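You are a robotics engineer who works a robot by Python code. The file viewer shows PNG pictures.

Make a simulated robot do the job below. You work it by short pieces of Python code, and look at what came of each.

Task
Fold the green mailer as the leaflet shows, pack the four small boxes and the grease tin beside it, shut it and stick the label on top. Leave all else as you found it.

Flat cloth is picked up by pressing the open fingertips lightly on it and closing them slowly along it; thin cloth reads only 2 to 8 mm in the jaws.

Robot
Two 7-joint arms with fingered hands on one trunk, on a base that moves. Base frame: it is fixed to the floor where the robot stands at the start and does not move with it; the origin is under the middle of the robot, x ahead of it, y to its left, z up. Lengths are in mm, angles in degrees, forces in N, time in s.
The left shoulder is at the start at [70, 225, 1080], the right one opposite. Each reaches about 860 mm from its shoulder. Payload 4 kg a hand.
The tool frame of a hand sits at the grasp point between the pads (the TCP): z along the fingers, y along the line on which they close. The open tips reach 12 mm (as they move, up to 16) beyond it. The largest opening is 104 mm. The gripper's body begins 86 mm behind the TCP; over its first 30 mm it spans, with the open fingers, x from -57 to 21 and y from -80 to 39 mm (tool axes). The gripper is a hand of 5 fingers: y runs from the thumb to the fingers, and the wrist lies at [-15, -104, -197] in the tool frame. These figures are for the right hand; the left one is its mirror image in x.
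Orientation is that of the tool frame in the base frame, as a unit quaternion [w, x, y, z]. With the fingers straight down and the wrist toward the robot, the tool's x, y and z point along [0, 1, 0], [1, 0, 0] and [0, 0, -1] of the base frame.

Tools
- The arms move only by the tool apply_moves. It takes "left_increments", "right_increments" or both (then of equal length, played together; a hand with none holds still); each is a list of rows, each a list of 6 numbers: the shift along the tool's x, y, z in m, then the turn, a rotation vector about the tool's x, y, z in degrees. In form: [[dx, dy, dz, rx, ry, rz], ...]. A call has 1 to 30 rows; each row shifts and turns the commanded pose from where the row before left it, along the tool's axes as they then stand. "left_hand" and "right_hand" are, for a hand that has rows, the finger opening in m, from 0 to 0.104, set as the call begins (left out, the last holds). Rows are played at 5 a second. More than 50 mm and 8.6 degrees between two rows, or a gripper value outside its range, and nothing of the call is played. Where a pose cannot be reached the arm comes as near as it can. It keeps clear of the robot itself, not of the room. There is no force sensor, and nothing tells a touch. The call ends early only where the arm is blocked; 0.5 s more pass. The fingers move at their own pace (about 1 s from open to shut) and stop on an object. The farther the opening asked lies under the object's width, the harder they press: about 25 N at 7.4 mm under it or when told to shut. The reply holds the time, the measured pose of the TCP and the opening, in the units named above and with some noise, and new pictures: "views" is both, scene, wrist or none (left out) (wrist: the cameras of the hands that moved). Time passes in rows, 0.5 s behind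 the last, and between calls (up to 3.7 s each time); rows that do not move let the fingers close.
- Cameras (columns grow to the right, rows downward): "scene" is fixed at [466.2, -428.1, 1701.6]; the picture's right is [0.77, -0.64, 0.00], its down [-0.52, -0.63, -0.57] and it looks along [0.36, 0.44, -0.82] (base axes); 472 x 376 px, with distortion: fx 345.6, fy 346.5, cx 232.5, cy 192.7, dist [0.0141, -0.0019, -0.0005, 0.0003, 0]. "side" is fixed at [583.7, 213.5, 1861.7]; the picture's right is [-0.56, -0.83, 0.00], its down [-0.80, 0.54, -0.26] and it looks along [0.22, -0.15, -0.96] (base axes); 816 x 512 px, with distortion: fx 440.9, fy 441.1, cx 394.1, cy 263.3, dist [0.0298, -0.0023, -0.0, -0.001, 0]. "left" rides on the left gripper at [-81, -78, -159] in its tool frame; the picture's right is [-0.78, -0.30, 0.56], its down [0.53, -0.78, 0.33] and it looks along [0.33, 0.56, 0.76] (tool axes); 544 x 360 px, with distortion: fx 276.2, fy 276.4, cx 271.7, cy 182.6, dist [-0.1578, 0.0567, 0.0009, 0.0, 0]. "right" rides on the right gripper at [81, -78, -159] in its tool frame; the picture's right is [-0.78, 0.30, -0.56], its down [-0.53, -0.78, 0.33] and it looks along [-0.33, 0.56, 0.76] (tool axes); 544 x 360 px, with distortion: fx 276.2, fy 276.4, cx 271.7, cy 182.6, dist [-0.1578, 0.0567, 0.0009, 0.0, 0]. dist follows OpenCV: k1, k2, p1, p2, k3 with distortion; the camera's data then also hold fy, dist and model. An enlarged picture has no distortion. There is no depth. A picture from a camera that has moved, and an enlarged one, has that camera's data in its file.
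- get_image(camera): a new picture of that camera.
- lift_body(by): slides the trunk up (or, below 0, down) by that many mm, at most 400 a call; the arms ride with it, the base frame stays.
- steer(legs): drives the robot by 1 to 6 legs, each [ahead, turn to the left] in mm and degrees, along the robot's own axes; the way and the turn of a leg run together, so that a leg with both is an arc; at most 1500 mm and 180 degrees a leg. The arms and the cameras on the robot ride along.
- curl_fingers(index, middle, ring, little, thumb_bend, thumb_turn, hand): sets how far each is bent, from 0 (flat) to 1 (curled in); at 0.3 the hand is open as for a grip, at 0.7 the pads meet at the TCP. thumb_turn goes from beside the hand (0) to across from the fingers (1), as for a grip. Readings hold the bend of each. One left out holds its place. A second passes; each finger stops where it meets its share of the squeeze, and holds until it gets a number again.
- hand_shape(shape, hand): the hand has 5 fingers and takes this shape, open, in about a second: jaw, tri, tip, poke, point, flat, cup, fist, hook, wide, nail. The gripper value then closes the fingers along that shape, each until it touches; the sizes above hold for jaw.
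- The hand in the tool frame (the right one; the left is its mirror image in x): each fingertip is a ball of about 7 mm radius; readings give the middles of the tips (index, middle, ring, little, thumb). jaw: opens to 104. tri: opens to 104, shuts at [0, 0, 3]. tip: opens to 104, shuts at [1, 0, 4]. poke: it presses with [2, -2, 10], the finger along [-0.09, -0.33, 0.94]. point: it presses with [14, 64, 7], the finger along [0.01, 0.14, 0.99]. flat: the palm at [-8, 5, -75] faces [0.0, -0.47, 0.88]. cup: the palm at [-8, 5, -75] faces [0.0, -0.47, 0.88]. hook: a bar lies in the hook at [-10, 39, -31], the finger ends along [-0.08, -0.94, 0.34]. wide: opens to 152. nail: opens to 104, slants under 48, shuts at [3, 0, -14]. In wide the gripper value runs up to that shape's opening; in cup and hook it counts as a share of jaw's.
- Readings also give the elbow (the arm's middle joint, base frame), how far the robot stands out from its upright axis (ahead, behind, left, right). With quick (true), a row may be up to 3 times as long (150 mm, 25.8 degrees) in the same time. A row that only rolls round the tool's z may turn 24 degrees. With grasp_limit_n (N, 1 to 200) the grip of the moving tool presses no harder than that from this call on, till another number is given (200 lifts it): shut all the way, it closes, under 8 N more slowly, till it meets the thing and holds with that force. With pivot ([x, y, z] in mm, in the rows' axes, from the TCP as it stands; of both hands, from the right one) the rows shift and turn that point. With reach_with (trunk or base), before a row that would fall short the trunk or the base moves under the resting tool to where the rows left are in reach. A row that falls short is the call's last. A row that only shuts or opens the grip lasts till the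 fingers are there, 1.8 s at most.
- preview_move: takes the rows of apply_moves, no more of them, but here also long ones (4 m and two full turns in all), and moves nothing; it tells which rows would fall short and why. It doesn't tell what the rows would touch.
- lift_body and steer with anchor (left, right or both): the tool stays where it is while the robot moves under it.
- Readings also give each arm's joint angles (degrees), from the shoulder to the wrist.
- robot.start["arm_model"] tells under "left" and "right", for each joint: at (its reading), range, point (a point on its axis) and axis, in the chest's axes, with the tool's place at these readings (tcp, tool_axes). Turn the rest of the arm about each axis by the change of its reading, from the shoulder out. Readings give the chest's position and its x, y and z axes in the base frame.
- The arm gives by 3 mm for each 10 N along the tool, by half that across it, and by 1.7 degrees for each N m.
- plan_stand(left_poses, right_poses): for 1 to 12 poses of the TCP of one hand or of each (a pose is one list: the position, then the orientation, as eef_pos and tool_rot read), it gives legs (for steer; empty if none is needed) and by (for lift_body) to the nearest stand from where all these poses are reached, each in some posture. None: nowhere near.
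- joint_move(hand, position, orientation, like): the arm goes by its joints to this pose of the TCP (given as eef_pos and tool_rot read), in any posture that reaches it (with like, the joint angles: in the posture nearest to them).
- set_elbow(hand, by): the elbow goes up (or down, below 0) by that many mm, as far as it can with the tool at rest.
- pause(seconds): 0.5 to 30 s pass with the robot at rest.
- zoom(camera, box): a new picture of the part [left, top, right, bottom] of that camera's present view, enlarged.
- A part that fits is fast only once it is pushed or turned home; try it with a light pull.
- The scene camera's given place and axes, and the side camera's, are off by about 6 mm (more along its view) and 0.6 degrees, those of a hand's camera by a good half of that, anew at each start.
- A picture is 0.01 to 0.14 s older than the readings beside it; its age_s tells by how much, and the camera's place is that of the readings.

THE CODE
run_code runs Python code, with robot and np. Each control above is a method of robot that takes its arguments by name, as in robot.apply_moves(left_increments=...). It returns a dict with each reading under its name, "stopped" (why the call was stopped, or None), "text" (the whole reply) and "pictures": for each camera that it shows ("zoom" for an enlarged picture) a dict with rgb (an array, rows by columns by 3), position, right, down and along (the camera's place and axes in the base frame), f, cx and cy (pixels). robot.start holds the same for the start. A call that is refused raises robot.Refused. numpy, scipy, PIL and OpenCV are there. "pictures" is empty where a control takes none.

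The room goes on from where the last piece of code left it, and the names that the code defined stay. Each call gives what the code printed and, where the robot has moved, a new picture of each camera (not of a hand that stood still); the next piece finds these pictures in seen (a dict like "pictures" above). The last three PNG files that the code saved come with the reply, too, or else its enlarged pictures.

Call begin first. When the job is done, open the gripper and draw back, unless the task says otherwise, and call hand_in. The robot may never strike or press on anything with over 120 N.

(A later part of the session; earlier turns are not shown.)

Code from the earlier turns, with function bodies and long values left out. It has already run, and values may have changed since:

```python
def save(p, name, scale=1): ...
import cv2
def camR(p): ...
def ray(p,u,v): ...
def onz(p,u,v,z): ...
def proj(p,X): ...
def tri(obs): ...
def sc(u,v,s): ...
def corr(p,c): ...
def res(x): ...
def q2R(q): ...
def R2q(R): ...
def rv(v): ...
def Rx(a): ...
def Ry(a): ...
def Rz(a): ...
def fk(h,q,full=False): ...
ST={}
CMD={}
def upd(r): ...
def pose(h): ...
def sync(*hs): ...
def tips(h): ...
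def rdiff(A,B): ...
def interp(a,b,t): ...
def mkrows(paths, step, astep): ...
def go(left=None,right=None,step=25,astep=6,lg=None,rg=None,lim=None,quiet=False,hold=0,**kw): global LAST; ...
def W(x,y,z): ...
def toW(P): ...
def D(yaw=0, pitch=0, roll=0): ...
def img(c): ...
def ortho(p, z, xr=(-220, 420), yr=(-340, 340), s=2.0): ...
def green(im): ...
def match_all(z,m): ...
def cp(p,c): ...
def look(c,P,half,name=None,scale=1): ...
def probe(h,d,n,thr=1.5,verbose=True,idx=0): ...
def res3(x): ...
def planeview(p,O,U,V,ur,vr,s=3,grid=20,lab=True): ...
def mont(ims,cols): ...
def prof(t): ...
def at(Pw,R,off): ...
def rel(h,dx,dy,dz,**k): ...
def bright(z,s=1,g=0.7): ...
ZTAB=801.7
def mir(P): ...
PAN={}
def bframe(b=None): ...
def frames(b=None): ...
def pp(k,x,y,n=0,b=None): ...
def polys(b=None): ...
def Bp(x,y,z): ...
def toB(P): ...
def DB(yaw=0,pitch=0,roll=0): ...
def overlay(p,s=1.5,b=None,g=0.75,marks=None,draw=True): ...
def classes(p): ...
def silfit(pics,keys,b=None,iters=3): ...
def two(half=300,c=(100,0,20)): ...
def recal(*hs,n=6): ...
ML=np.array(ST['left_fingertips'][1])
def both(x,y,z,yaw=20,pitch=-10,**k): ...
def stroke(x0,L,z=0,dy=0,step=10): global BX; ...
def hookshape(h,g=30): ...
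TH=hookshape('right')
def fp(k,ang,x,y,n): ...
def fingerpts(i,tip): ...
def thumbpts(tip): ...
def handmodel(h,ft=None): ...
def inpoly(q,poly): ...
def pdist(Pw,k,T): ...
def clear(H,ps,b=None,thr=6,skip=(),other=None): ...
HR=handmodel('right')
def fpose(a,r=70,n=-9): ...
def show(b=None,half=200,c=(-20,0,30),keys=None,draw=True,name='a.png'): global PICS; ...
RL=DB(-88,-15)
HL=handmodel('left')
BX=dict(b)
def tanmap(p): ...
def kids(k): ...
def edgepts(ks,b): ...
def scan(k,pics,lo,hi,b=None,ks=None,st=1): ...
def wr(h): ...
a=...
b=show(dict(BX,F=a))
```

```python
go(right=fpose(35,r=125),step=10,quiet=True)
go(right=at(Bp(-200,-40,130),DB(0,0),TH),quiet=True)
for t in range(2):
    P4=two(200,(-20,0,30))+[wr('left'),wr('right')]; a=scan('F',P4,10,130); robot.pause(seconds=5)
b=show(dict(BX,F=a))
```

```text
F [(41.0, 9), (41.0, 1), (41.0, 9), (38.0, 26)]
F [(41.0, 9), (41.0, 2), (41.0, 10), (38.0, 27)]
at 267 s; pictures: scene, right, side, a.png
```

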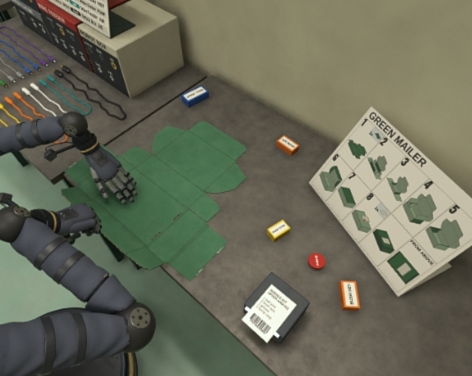

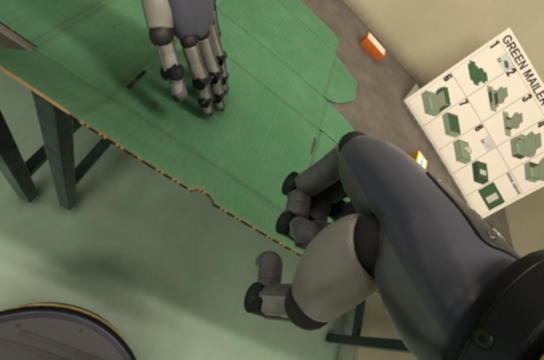

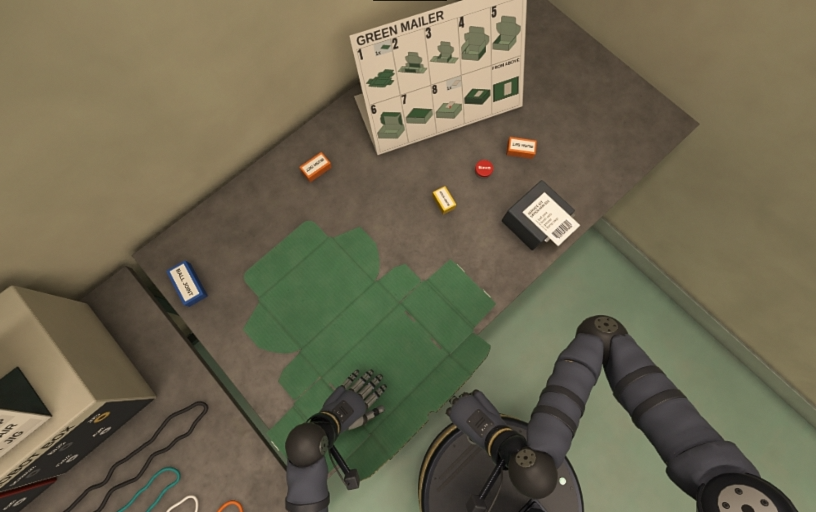

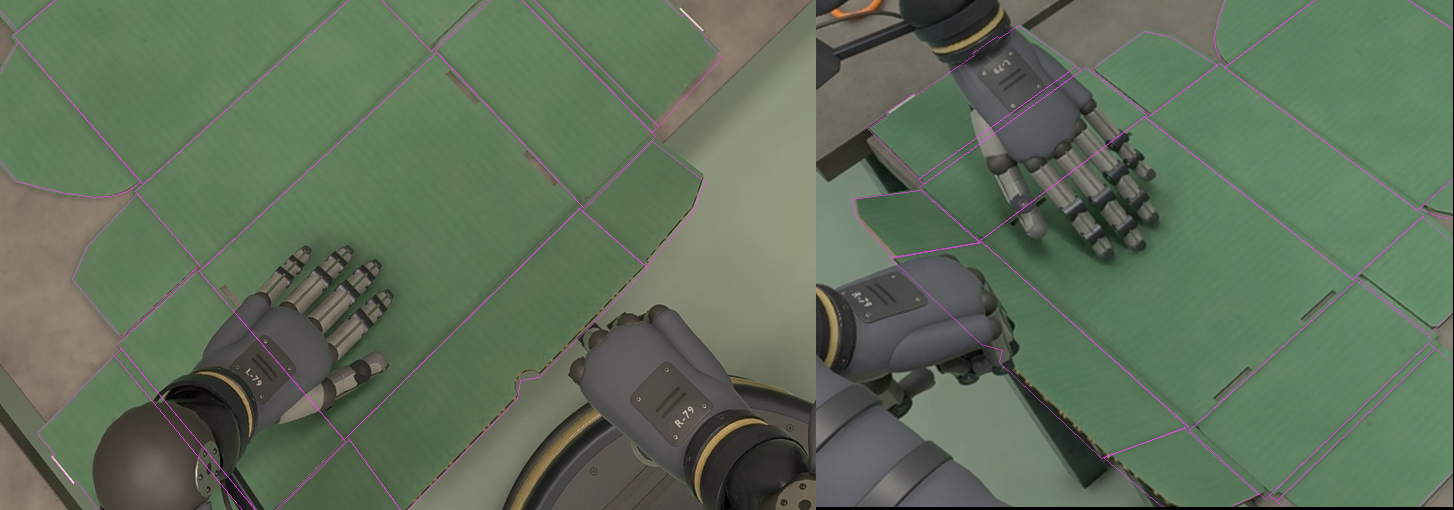

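```python
BX['F']=41
rel('left',0,0,50,quiet=True); upd(robot.hand_shape(shape='jaw',hand='left')); go(left=(Bp(22,55,45),DB(-88)),lg=104,hold=3,quiet=True)
go(left=(Bp(22,55,4),DB(-88)),step=8); HL=handmodel('left'); print(toB(tips('left')))
def fpose(a,r=70,n=-8,y=-55): return at(fp('F',a,-84-r,y,n),DB(0,max(0,35-a*.4)),TH)
for a in (40,90,120,145): print(a,clear(HR,fpose(a),dict(BX,F=a),other=(HL,pose('left'))),'|',clear(HL,pose('left'),dict(BX,F=a),skip=['base']))
go(right=[fpose(30,r=130),fpose(25,r=100),fpose(25)],step=15,quiet=True)
go(right=[fpose(a) for a in range(30,146,5)],step=8)
P4=two(200,(-20,0,30))+[wr('left'),wr('right')]; a=scan('F',P4,90,170)
b=show(dict(BX,F=a),keys=['x','y','a'])
```

```text
left pos [630.8 271.6 812.5] err [0.3 1.3 5.5] rot [-1.2  0.3 -0.1] q [49, 20, -47, 69, 76, -74, -57] gap 103.4
[[ 19.2  -1.7   7.7]
 [ 34.9  -0.5   6.9]
 [ 52.   -2.1  10.9]
 [ 67.2   2.   28.5]
 [ 20.  115.7   6.2]]
40 th3/F:0 | th3/table:0 mid3/table:1 idx3/table:2 th3/SL:5 ring3/table:5
90 th3/F:0 | th3/table:0 mid3/table:1 idx3/table:2 th3/SL:5 ring3/table:5
120 th3/F:-0 | th3/table:0 mid3/table:1 idx3/table:2 th3/SL:5 ring3/table:5
145 th3/F:-1 | th3/table:0 mid3/table:1 idx3/table:2 th3/SL:5 ring3/table:5
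right pos [618.2 156.7 837.6] err [-0.1  1.   3.6] rot [-0.1 -0.2 -0.2] q [58, 27, -77, 102, 27, -80, 71] gap 20.7
F [(115.0, 10), (149.0, 4), (148.0, 3), (155.0, 0)]
{'x': -77.75, 'y': -7.5, 'a': 3.05}
at 280 s; pictures: scene, right, left, side, a.png
```

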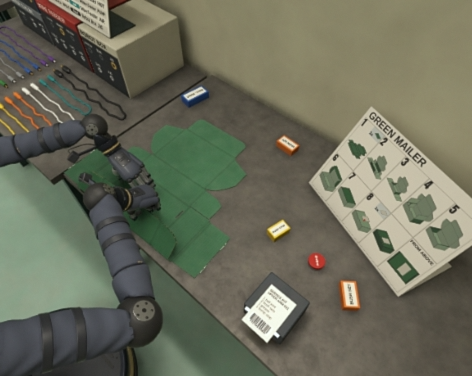

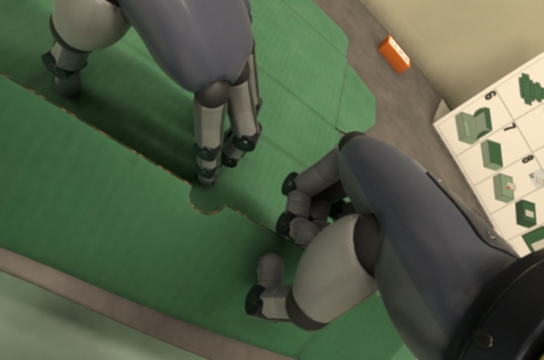

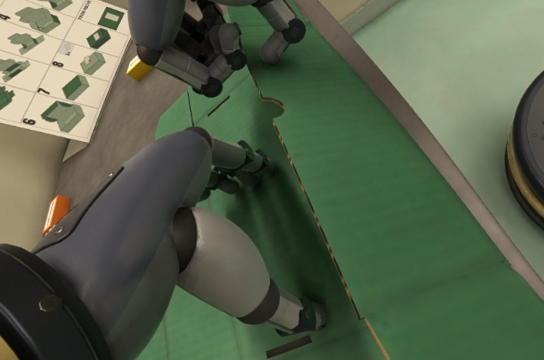

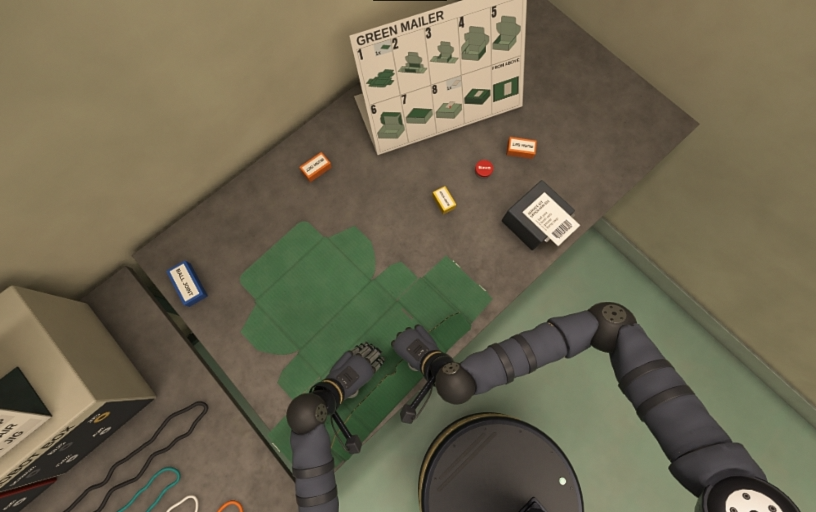

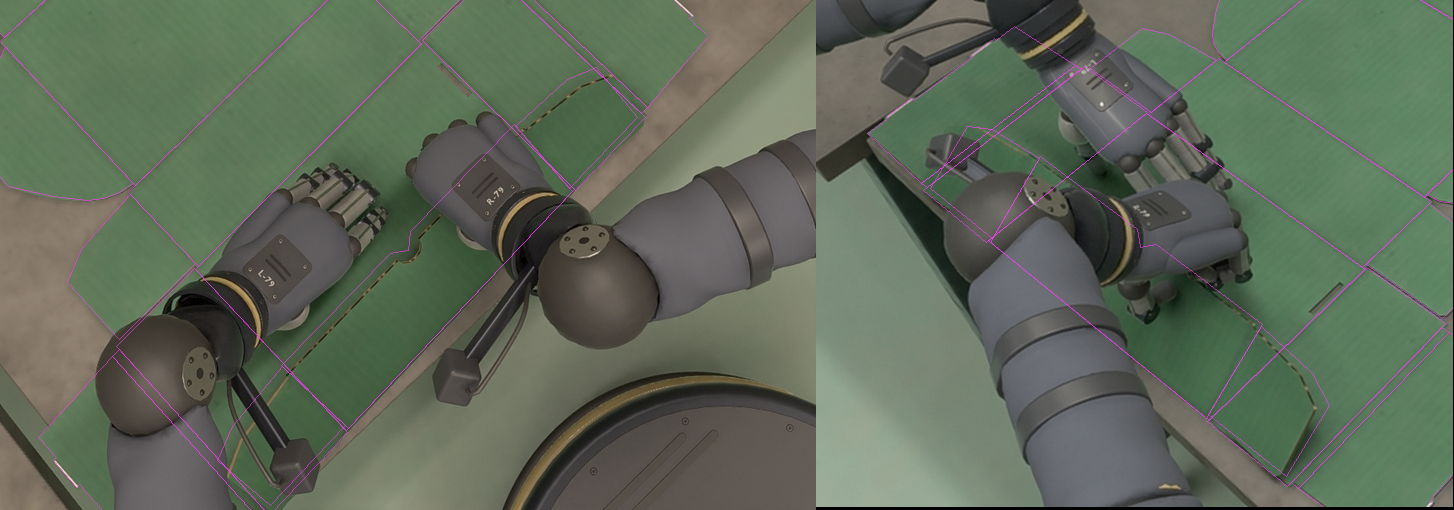

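```python
BX.update(x=b['x'],y=b['y'],a=b['a'])
a=scan('F',P4,90,170)
go(right=[fpose(a,n=-12) for a in range(130,69,-10)]+[fpose(70,r=130,n=-12)],step=12,quiet=True)
P4=two(200,(-20,0,30))+[wr('left'),wr('right')]; b=silfit(P4[:2],['x','y','a'],dict(BX,F=85)); BX=b; a=scan('F',P4,40,140)
b=show(dict(BX,F=a))
```

```text
F [(138.0, 10), (161.0, 5), (138.0, 5), (136.0, 0)]
{'x': -76.75, 'y': -8.0, 'a': 3.24}
F [(91.0, 187), (91.0, 16), (92.0, 48), (92.0, 27)]
at 287 s; pictures: scene, right, side, a.png
```

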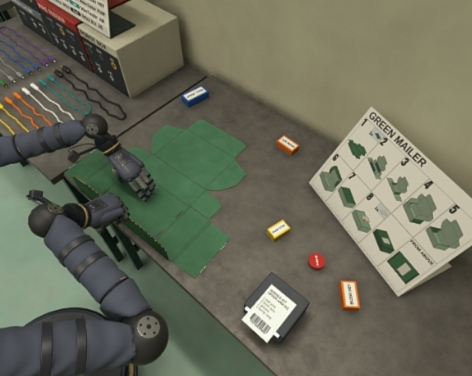

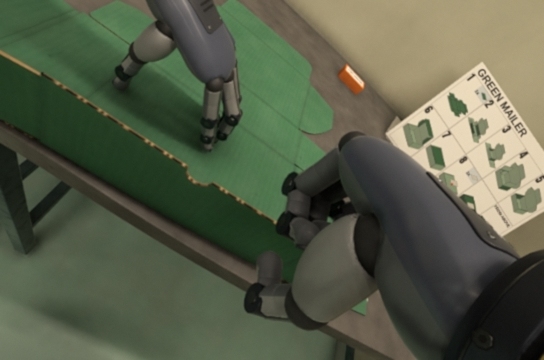

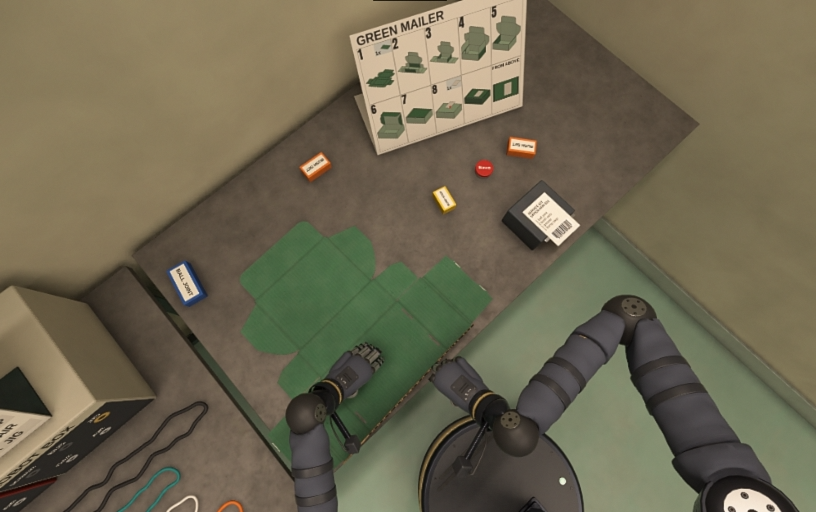

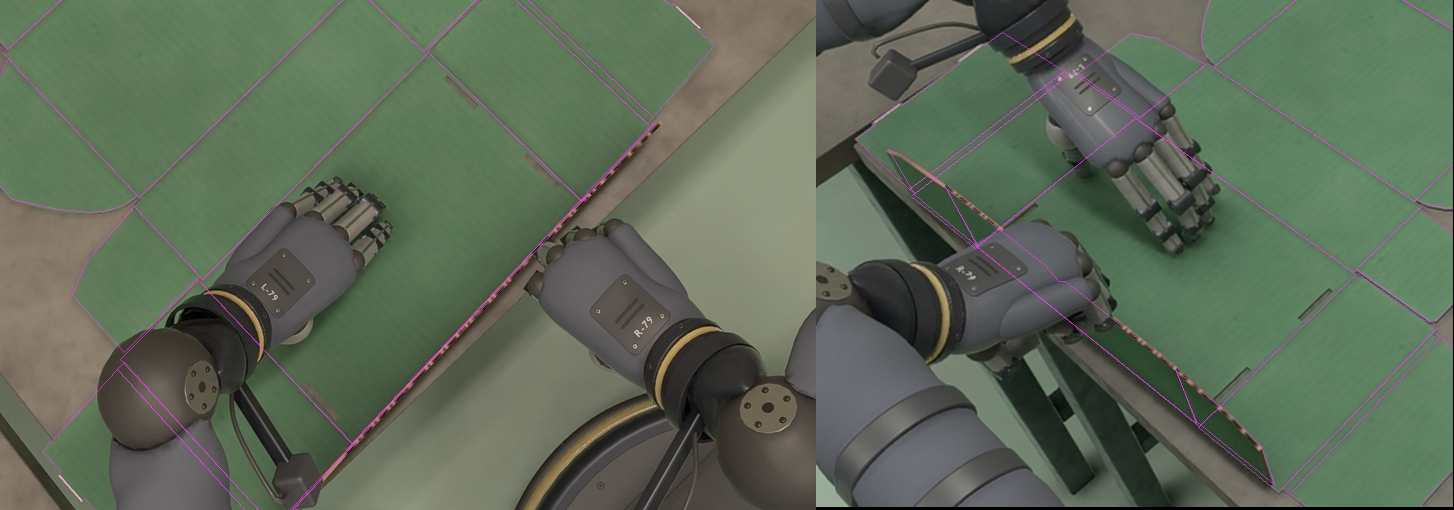

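```python
BX['F']=91
go(right=(Bp(-100,-260,140),DB(40)),left=(Bp(22,55,130),DB(-88)),quiet=True)
go(left=(Bp(-86,42,125),DB(0)),lg=40,quiet=True)
upd(robot.hand_shape(shape='flat',hand='right'))
for tb,tt in((0.7,0),(1,0),(0,0),(1,.3),(0.7,0)):
    upd(robot.curl_fingers(thumb_bend=tb,thumb_turn=tt,hand='right')); upd(robot.pause(seconds=1)); print(tb,tt,ST['right_fingertips'][4],ST['right_bend'][4:])
recal('left',n=4)
BX=silfit(two(260,(60,0,30)),['x','y','a'])
go(left=(Bp(-85,42,58),DB(0)),step=10)
go(lg=0,lim=12,hold=6); print(ST['left_fingertips'])
b=show()
```

```text
0.7 0 [94.4, 10.6, -58.1] [0.33, 0.14]
1 0 [39.4, 43.8, -52.7] [1.0, 0.0]
0 0 [107.0, -47.6, -90.0] [0.0, 0.03]
1 0.3 [34.5, 39.1, -43.6] [1.0, 0.14]
0.7 0 [91.5, 13.9, -60.5] [0.34, 0.17]
recal left [-0.4  1.1 -1.4 -0.4 -0.3  0.2]
{'x': -78.75, 'y': -8.5, 'a': 3.05}
left pos [535.3 235.7 862. ] err [1.6 0.3 1. ] rot [0.2 0.3 0. ] q [38, 18, -57, 116, 9, -103, 63] gap 39.2
left pos [535.3 235.6 861.5] err [1.6 0.2 0.5] rot [0.2 0.3 0.1] q [38, 18, -57, 116, 10, -103, 63] gap 0.0
[[-7.5, 2.3, 3.8], [10.8, 3.8, 2.9], [27.4, 1.9, 0.6], [42.9, 2.7, -11.8], [0.6, -11.2, 3.1]]
at 316 s; pictures: scene, right, left, side, a.png
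```

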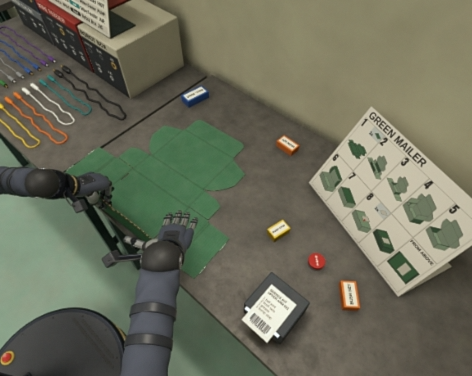

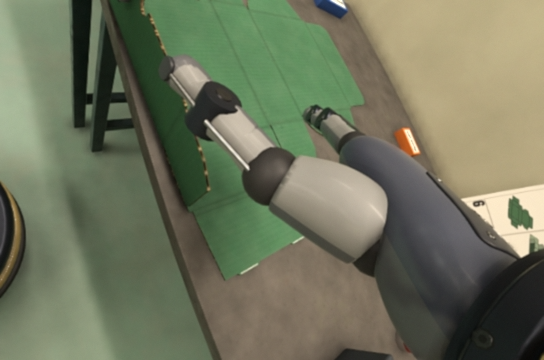

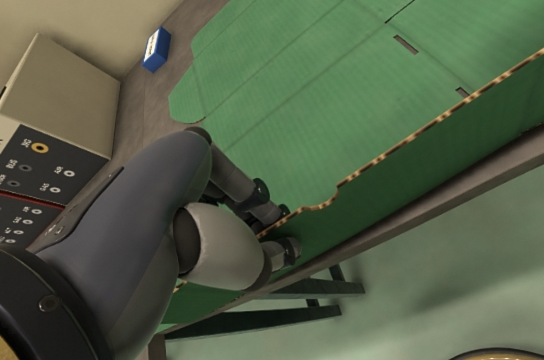

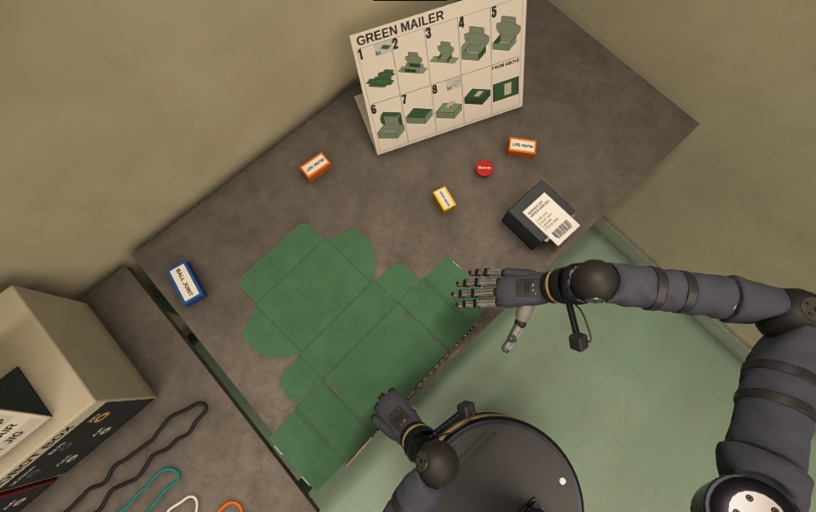

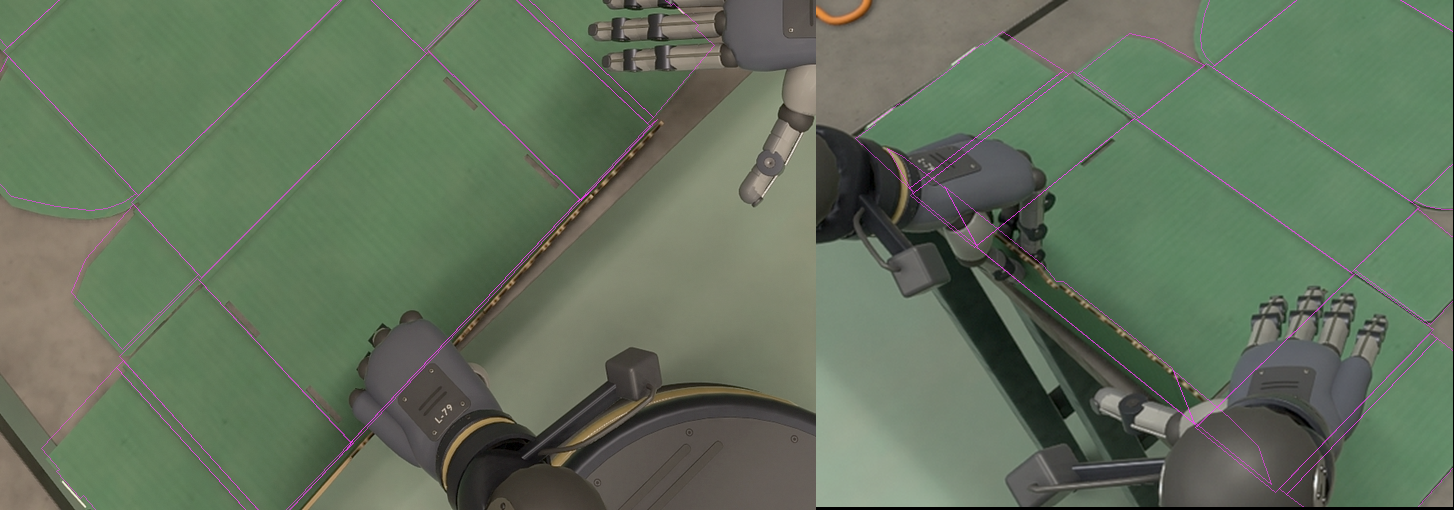

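```python
upd(robot.hand_shape(shape='flat',hand='right'))
go(right=(Bp(0,-400,200),DB(70)),quiet=True)
go(left=(Bp(-85,42,66),DB(0)),step=8,quiet=True)
BX.update(x=-35,y=0,a=0)
go(left=(Bp(-85,42,66),DB(0)),step=10,quiet=True)
go(left=[(Bp(-85+8,42,120),DB(0,-8)),(Bp(-85+42,42,210),DB(0,-18))],step=12)
b=dict(BX,x=BX['x']+22,z=108,pit=27,B=8,lid=7,T=3,F=85)
b=show(b,half=300,c=(100,0,60),keys=['x','y','z','a','pit','B','lid','T'])
```

```text
left pos [ 617.9  262.4 1013.3] err [-0.8  1.2  0.3] rot [-0.1 -0.3 -0.2] q [69, 14, -49, 89, 47, -111, 53] gap 0.0
{'x': -18.75, 'y': 16.5, 'z': 122.0, 'a': 5.91, 'pit': 24.38, 'B': 8.0, 'lid': 4.0, 'T': -8.5}
at 324 s; pictures: scene, right, left, side, a.png
```

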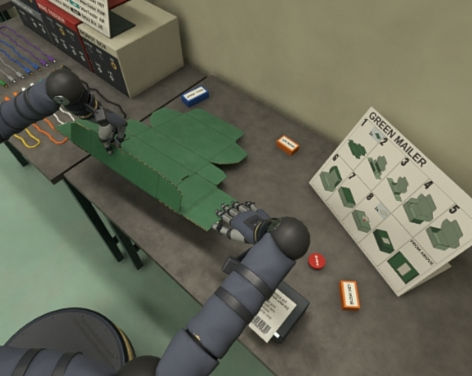

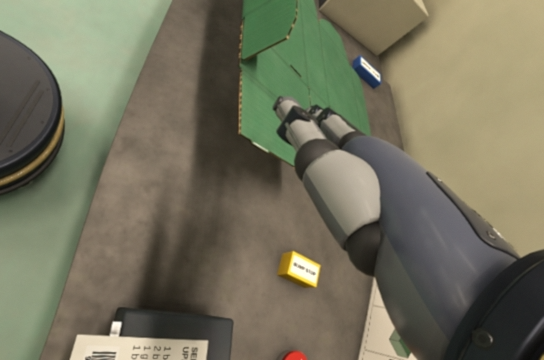

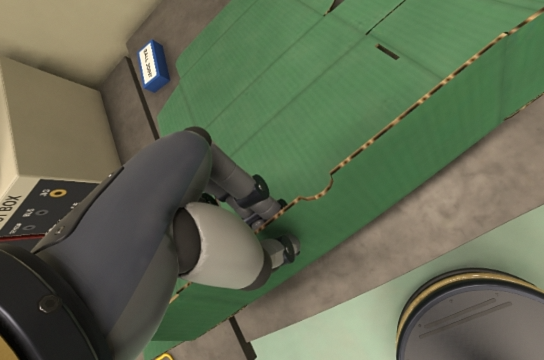

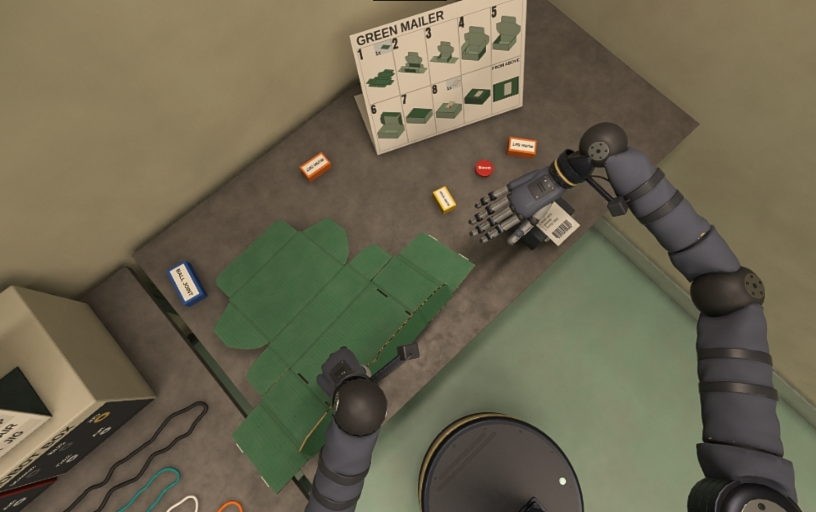

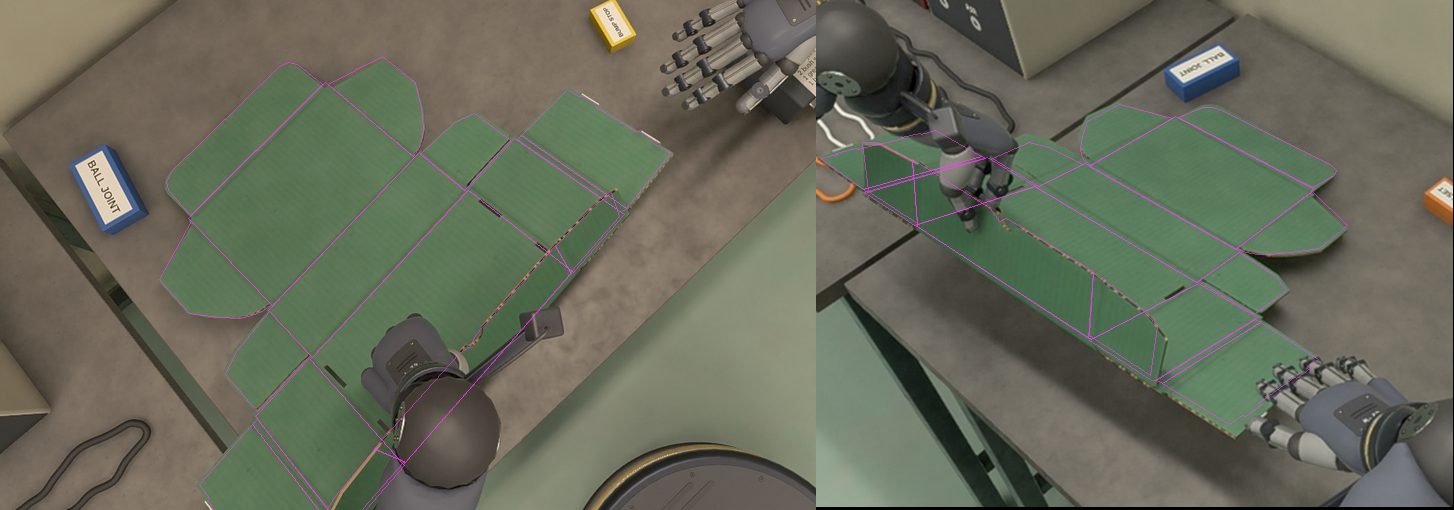

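```python
BX=dict(b)
OBS={'yellow':((92,168),(-428,-368),40),'disp':((-155,0),(-620,-465),80),'tin':((92,148),(-560,-505),40),'bush2':((58,142),(-695,-610),40),'robotbox':((218,600),(425,900),260),'ball':((335,450),(188,255),40),'bush1':((395,452),(-250,-175),40),'cords':((-150,170),(350,900),10)}
def obsclear(H,ps,thr=20):
    n,C,r=H; w=toW(ps[0]+C@ps[1].T); out=[]
    for k,(xr,yr,h) in OBS.items():
        d=np.linalg.norm(np.c_[np.maximum(0,np.maximum(xr[0]-w[:,0],w[:,0]-xr[1])),np.maximum(0,np.maximum(yr[0]-w[:,1],w[:,1]-yr[1])),np.maximum(0,w[:,2]-ZTAB-h)],axis=1)-r
        if d.min()<thr: out.append('%s/%s:%.0f'%(n[d.argmin()],k,d.min()))
    u=np.array([155,-393.]); nn=np.array([393,-155.]); nn/=np.linalg.norm(nn)
    d=-((w[:,:2]-[340,-357])@nn)+(w[:,2]-ZTAB)*0.3-r; d[w[:,1]>-330]=999
    if d.min()<thr: out.append('%s/leaflet:%.0f'%(n[d.argmin()],d.min()))
    return ' '.join(out)
def prev(h,poses):
    rows,_=mkrows({h:poses},1000,170); r=robot.preview_move(**{h+'_increments':rows[h]}); return r['text']
HR=handmodel('right'); HL=handmodel('left'); IR=np.array(ST['right_fingertips'][0]); print(IR)
RR=DB(92,20)
path=[at(Bp(150,-300,170),RR,IR),at(Bp(150,-260,30),RR,IR),at(Bp(150,-215,20),RR,IR),at(Bp(150,-150,20),RR,IR),at(Bp(150,-85,22),RR,IR)]
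for ps in path: print(clear(HR,ps,thr=12),'|',obsclear(HR,ps))
print(prev('right',path))
```

```text
[ 10.9  94.9 -25.2]
 | 
 | th1/yellow:3
 | 
ring2/dR:8 ring1/dR:8 lit2/dR:9 idx1/eBR:10 idx2/eBR:10 lit3/dR:11 | 
palm/dR:-10 lit1/dR:-10 cam/IR:-8 ring1/dR:-7 mid1/dR:-2 lit2/dR:0 | 
right hand would fall short: row 1, 2, 3, 4, 5 (row 1: the arm is stretched; short by 198.0 mm and 24.0 degrees; no clear posture reaches the last pose from here; it does with the base 200.0 mm ahead and 0.0 to the left and the trunk moved by -150.0; with reach_with the robot looks for a place from which the rows are in reach)
right fingertips at the last pose, as now bent (base frame): [[847.0, 200.0, 824.0], [865.0, 217.0, 822.0], [888.0, 214.0, 824.0], [917.0, 196.0, 828.0], [832.0, 149.0, 832.0]]
at 324 s; pictures: scene, side
```

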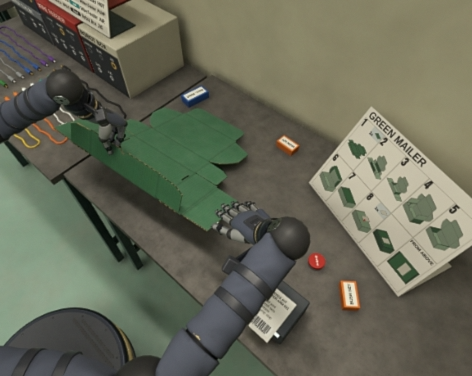

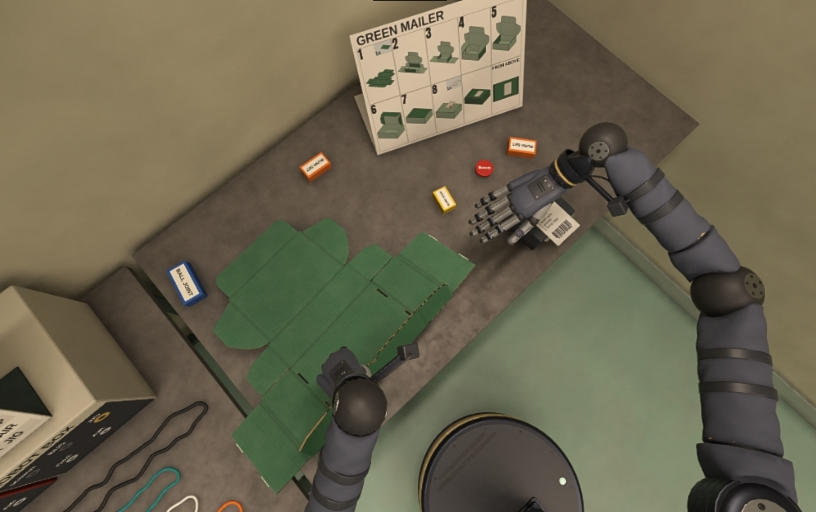

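```python
go(right=(W(-250,-400,1090),D(55,10)),quiet=True)
rel('left',-45,-12,0,step=10,quiet=True)
r=upd(robot.steer(legs=[[0,-8],[170,0],[0,28]],anchor='left')); print(r['stopped'],toW(ST['chest position']),ST['robot x, y, heading'],ST['left_joint angles'],ST['stands out']); sync()
b=show(dict(BX,x=BX['x']-45,y=BX['y']-8),half=300,c=(60,0,60),keys=['x','y','z','a','pit','B','lid','T'])
```

```text
None [-477.   -29.2 1182.9] [234.7, 132.1, 27.5] [80.3, 7.7, -72.5, 117.6, 69.0, -107.6, 83.2] [492.0, 270.0, 322.0, 613.0]
{'x': -63.75, 'y': 6.25, 'z': 121.25, 'a': 7.32, 'pit': 23.16, 'B': 8.0, 'lid': 4.0, 'T': -12.0}
at 337 s; pictures: scene, right, left, side, a.png
```

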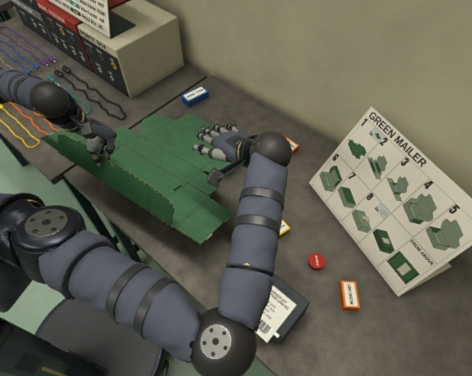

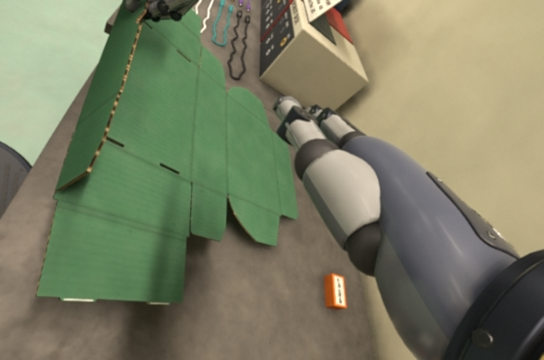

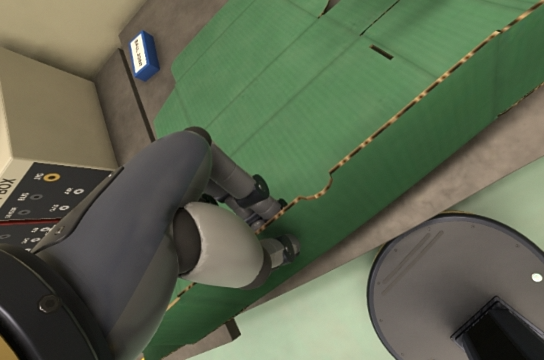

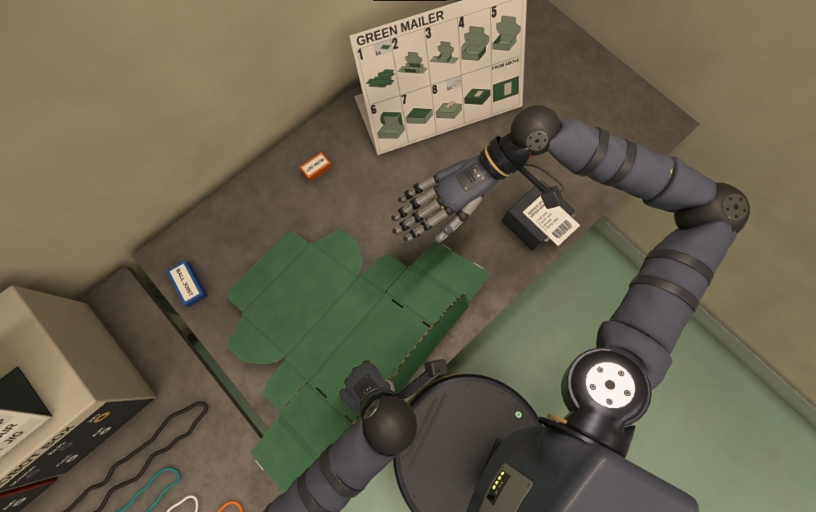

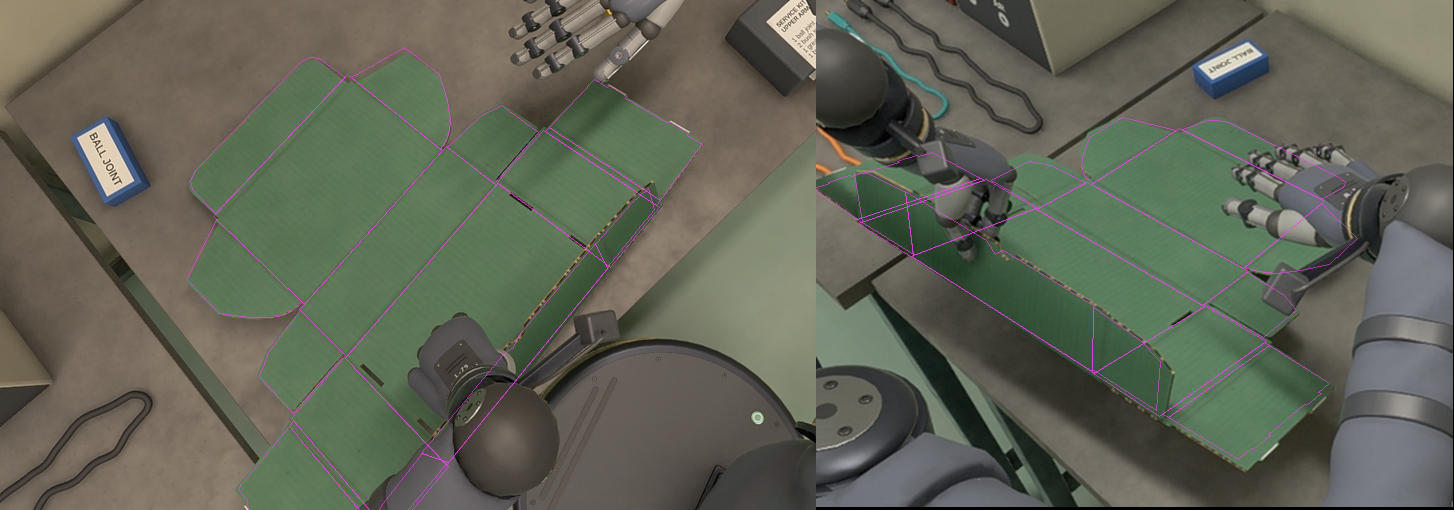

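```python
BX=dict(b,SR=-3,SL=-3)
RR=DB(86,22)
path=[at(Bp(150,-260,200),RR,IR),at(Bp(150,-250,40),RR,IR),at(Bp(150,-215,24),RR,IR),at(Bp(150,-150,22),RR,IR),at(Bp(150,-90,24),RR,IR)]
for ps in path: print(clear(HR,ps,thr=12),'|',obsclear(HR,ps))
print(prev('right',path))
```

```text
| 
 | th1/yellow:7
 | wrist/yellow:3
idx1/eBR:11 idx2/eBR:11 | wrist/yellow:18
cam/IR:-13 lit1/dR:-4 ring1/dR:0 palm/eBR:4 palm/dR:4 mid1/dR:5 | 
every row is in reach
right fingertips at the last pose, as now bent (base frame): [[807.0, 184.0, 827.0], [826.0, 200.0, 825.0], [849.0, 195.0, 827.0], [876.0, 175.0, 830.0], [788.0, 134.0, 833.0]]
at 337 s; pictures: scene, side
```

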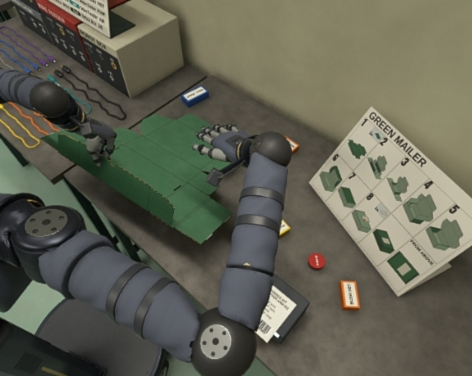

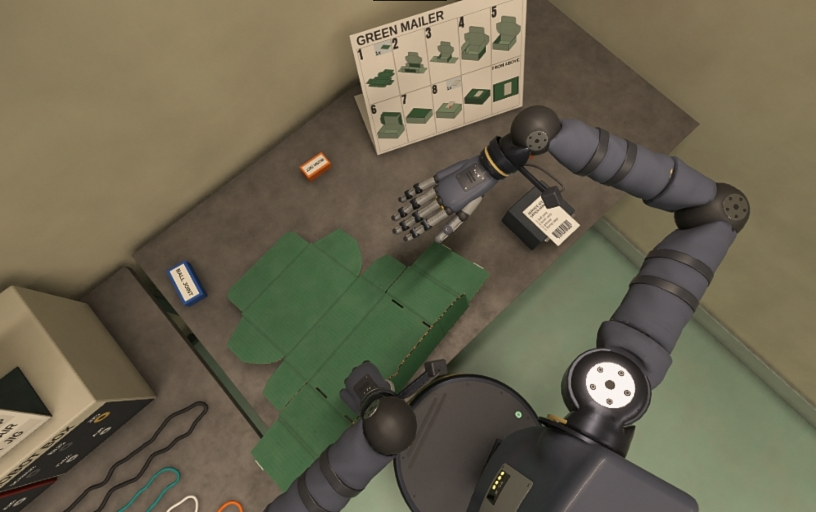

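```python
path=[at(Bp(150,-260,200),DB(90,15),IR),at(Bp(150,-250,50),DB(92,15),IR),at(Bp(150,-215,32),DB(93,17),IR),at(Bp(150,-150,28),DB(94,20),IR),at(Bp(150,-92,26),DB(95,22),IR)]
for ps in path: print(clear(HR,ps,thr=12),'|',obsclear(HR,ps))
t=prev('right',path); print(t)
if 'every row' in t:
    go(right=path[0]); go(right=path[1:],step=15)
    b=show(half=300,c=(60,0,60))
```

```text
| 
 | 
 | 
ring2/dR:4 idx1/eBR:4 idx2/eBR:4 ring1/dR:5 lit2/dR:5 lit3/dR:7 | 
lit1/dR:-10 palm/dR:-8 ring1/dR:-6 mid1/dR:-1 lit2/dR:2 ring2/dR:2 | 
every row is in reach
right fingertips at the last pose, as now bent (base frame): [[807.0, 182.0, 829.0], [824.0, 201.0, 827.0], [847.0, 200.0, 829.0], [877.0, 184.0, 832.0], [796.0, 130.0, 835.0]]
right pos [885.3 -57.4 953.9] err [-1.1  3.4 -0.2] rot [ 0.  -0.1  0.1] q [67, 73, -70, 62, 137, -87, -94] gap 0.0
right pos [843.4 112.3 768.8] err [-1.9  2.  -1.3] rot [0.1 0.  0.4] q [51, 51, -73, 56, 142, -69, -107] gap 0.0
at 345 s; pictures: scene, right, side, a.png
```

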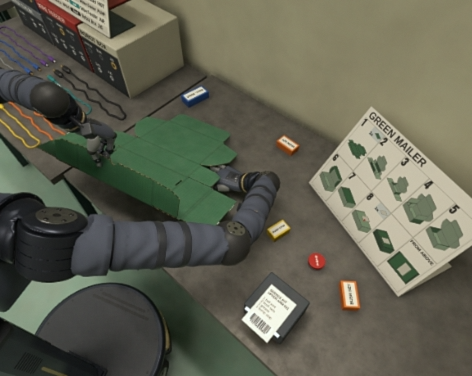

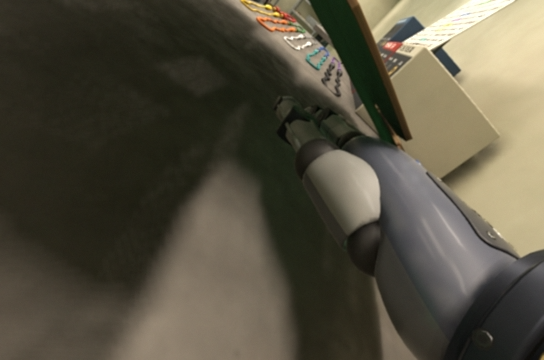

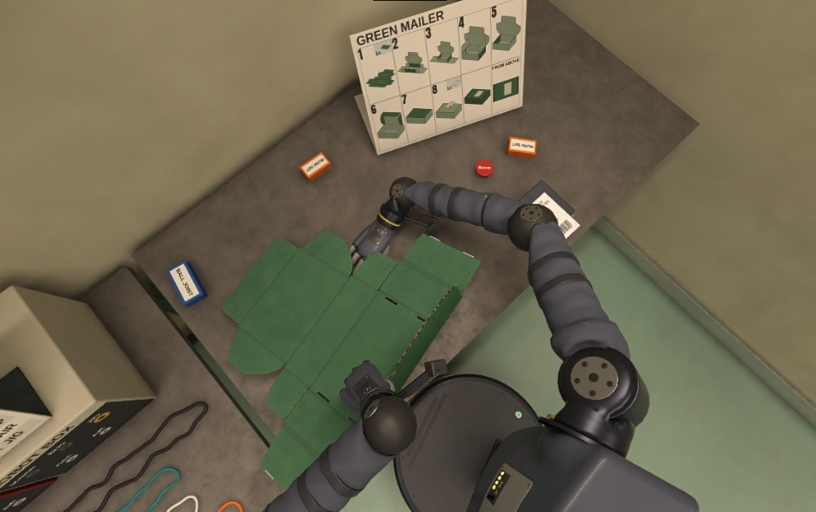

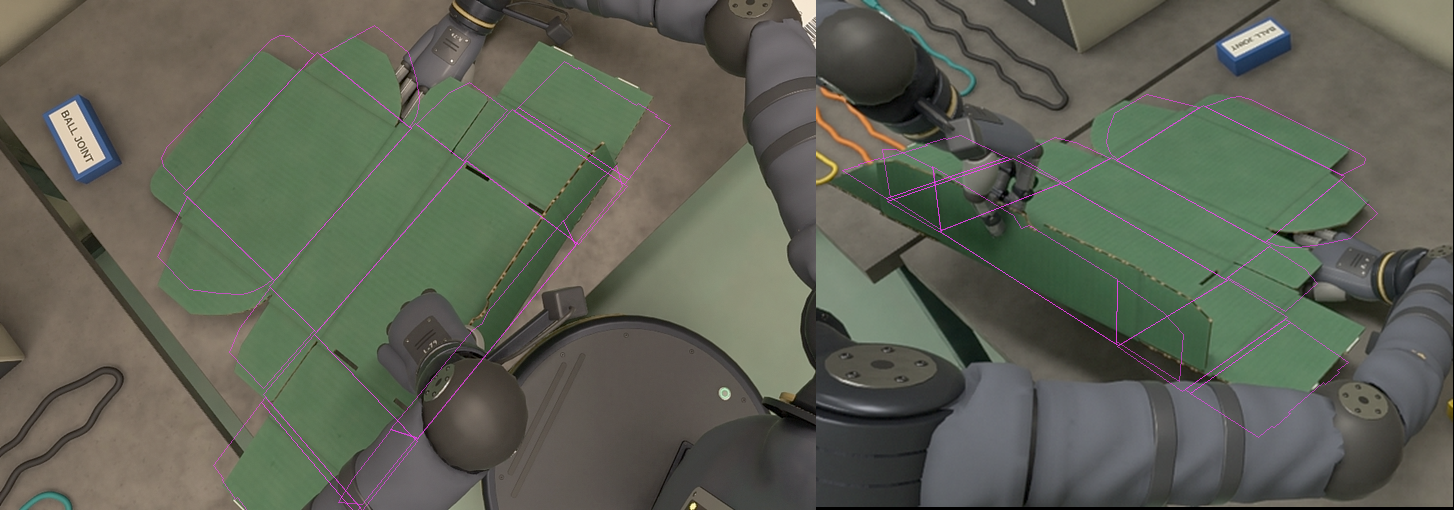

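```python
b=show(dict(BX,a=13,y=BX['y']+10),half=300,c=(60,0,60),keys=['x','y','z','a','pit','rol','B','lid','T'])
BX=b; print(toB(tips('right'))); print(clear(HR,pose('right'),thr=25)); print(toB(pose('right')[0]+pose('right')[1]@[88,-86,-170]), toB(pose('left')[0]), toW(ST['right_elbow']))
```

```text
{'x': -59.25, 'y': 3.25, 'z': 126.5, 'a': 13.0, 'pit': 24.47, 'rol': 0.47, 'B': 7.5, 'lid': 1.0, 'T': -1.5}
[[ 136.   -98.2   25.1]
 [ 158.1  -87.5   23.3]
 [ 178.5  -98.4   23.9]
 [ 200.2 -122.9   28.4]
 [ 106.3 -142.9   31.3]]
lit1/dR:-3 cam/IR:-1 ring1/dR:1 lit2/dR:2 palm/eBR:4 ring2/dR:5
[  55.1 -320.3   91.6] [-55.2  39.1 210.3] [ -91.3 -392.7 1049. ]
at 345 s; pictures: a.png
```

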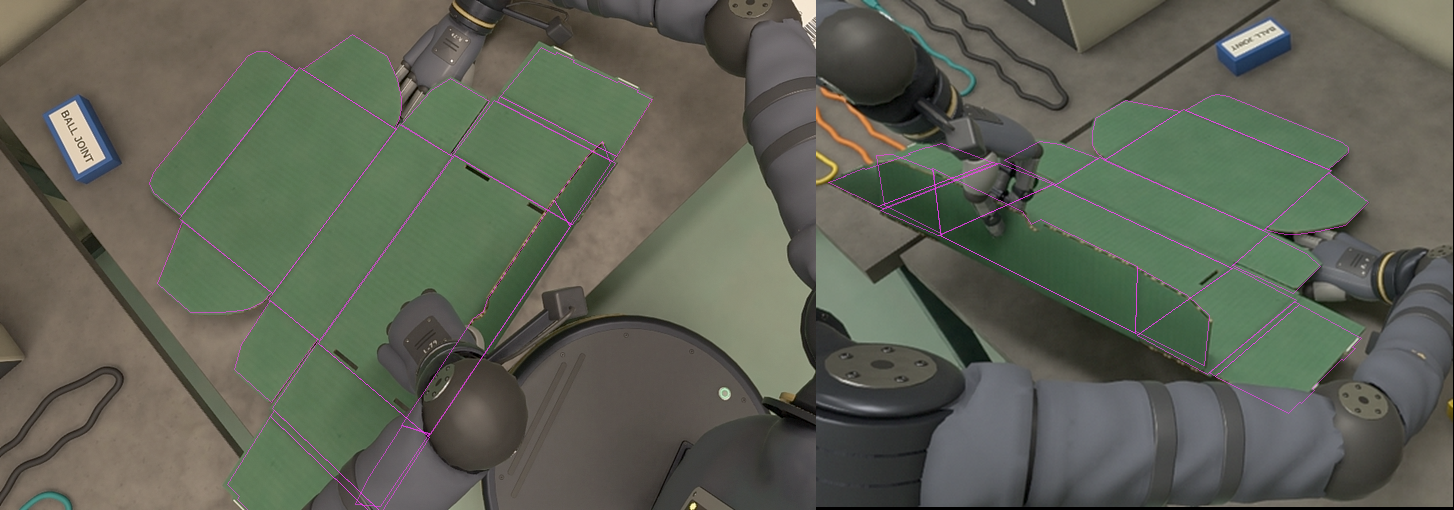

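```python
p0=toB(CMD['left'][0]); Rl=CMD['left'][1]
go(left=(Bp(p0[0]-20,p0[1]+2,p0[2]-25),D(0,-15)),step=10,quiet=True)
go(left=(Bp(-103,42,60),D(2,5)),step=12)
b=show(dict(BX,x=BX['x']-18,z=12,pit=-8,rol=0,B=-3,lid=-4,T=0,SR=0,SL=0,F=91),half=300,c=(60,0,60),keys=['x','y','z','a','pit','rol','B','lid','T'])
```

```text
left pos [530.1 227.1 864.6] err [-1.6  0.   1.6] rot [ 0.1 -0.1  0.2] q [75, 6, -112, 133, 24, -102, 112] gap 0.0
{'x': -77.5, 'y': -5.0, 'z': 15.75, 'a': 13.0, 'pit': -9.5, 'rol': -1.59, 'B': -2.5, 'lid': -0.5, 'T': 12.5}
at 349 s; pictures: scene, left, side, a.png
```

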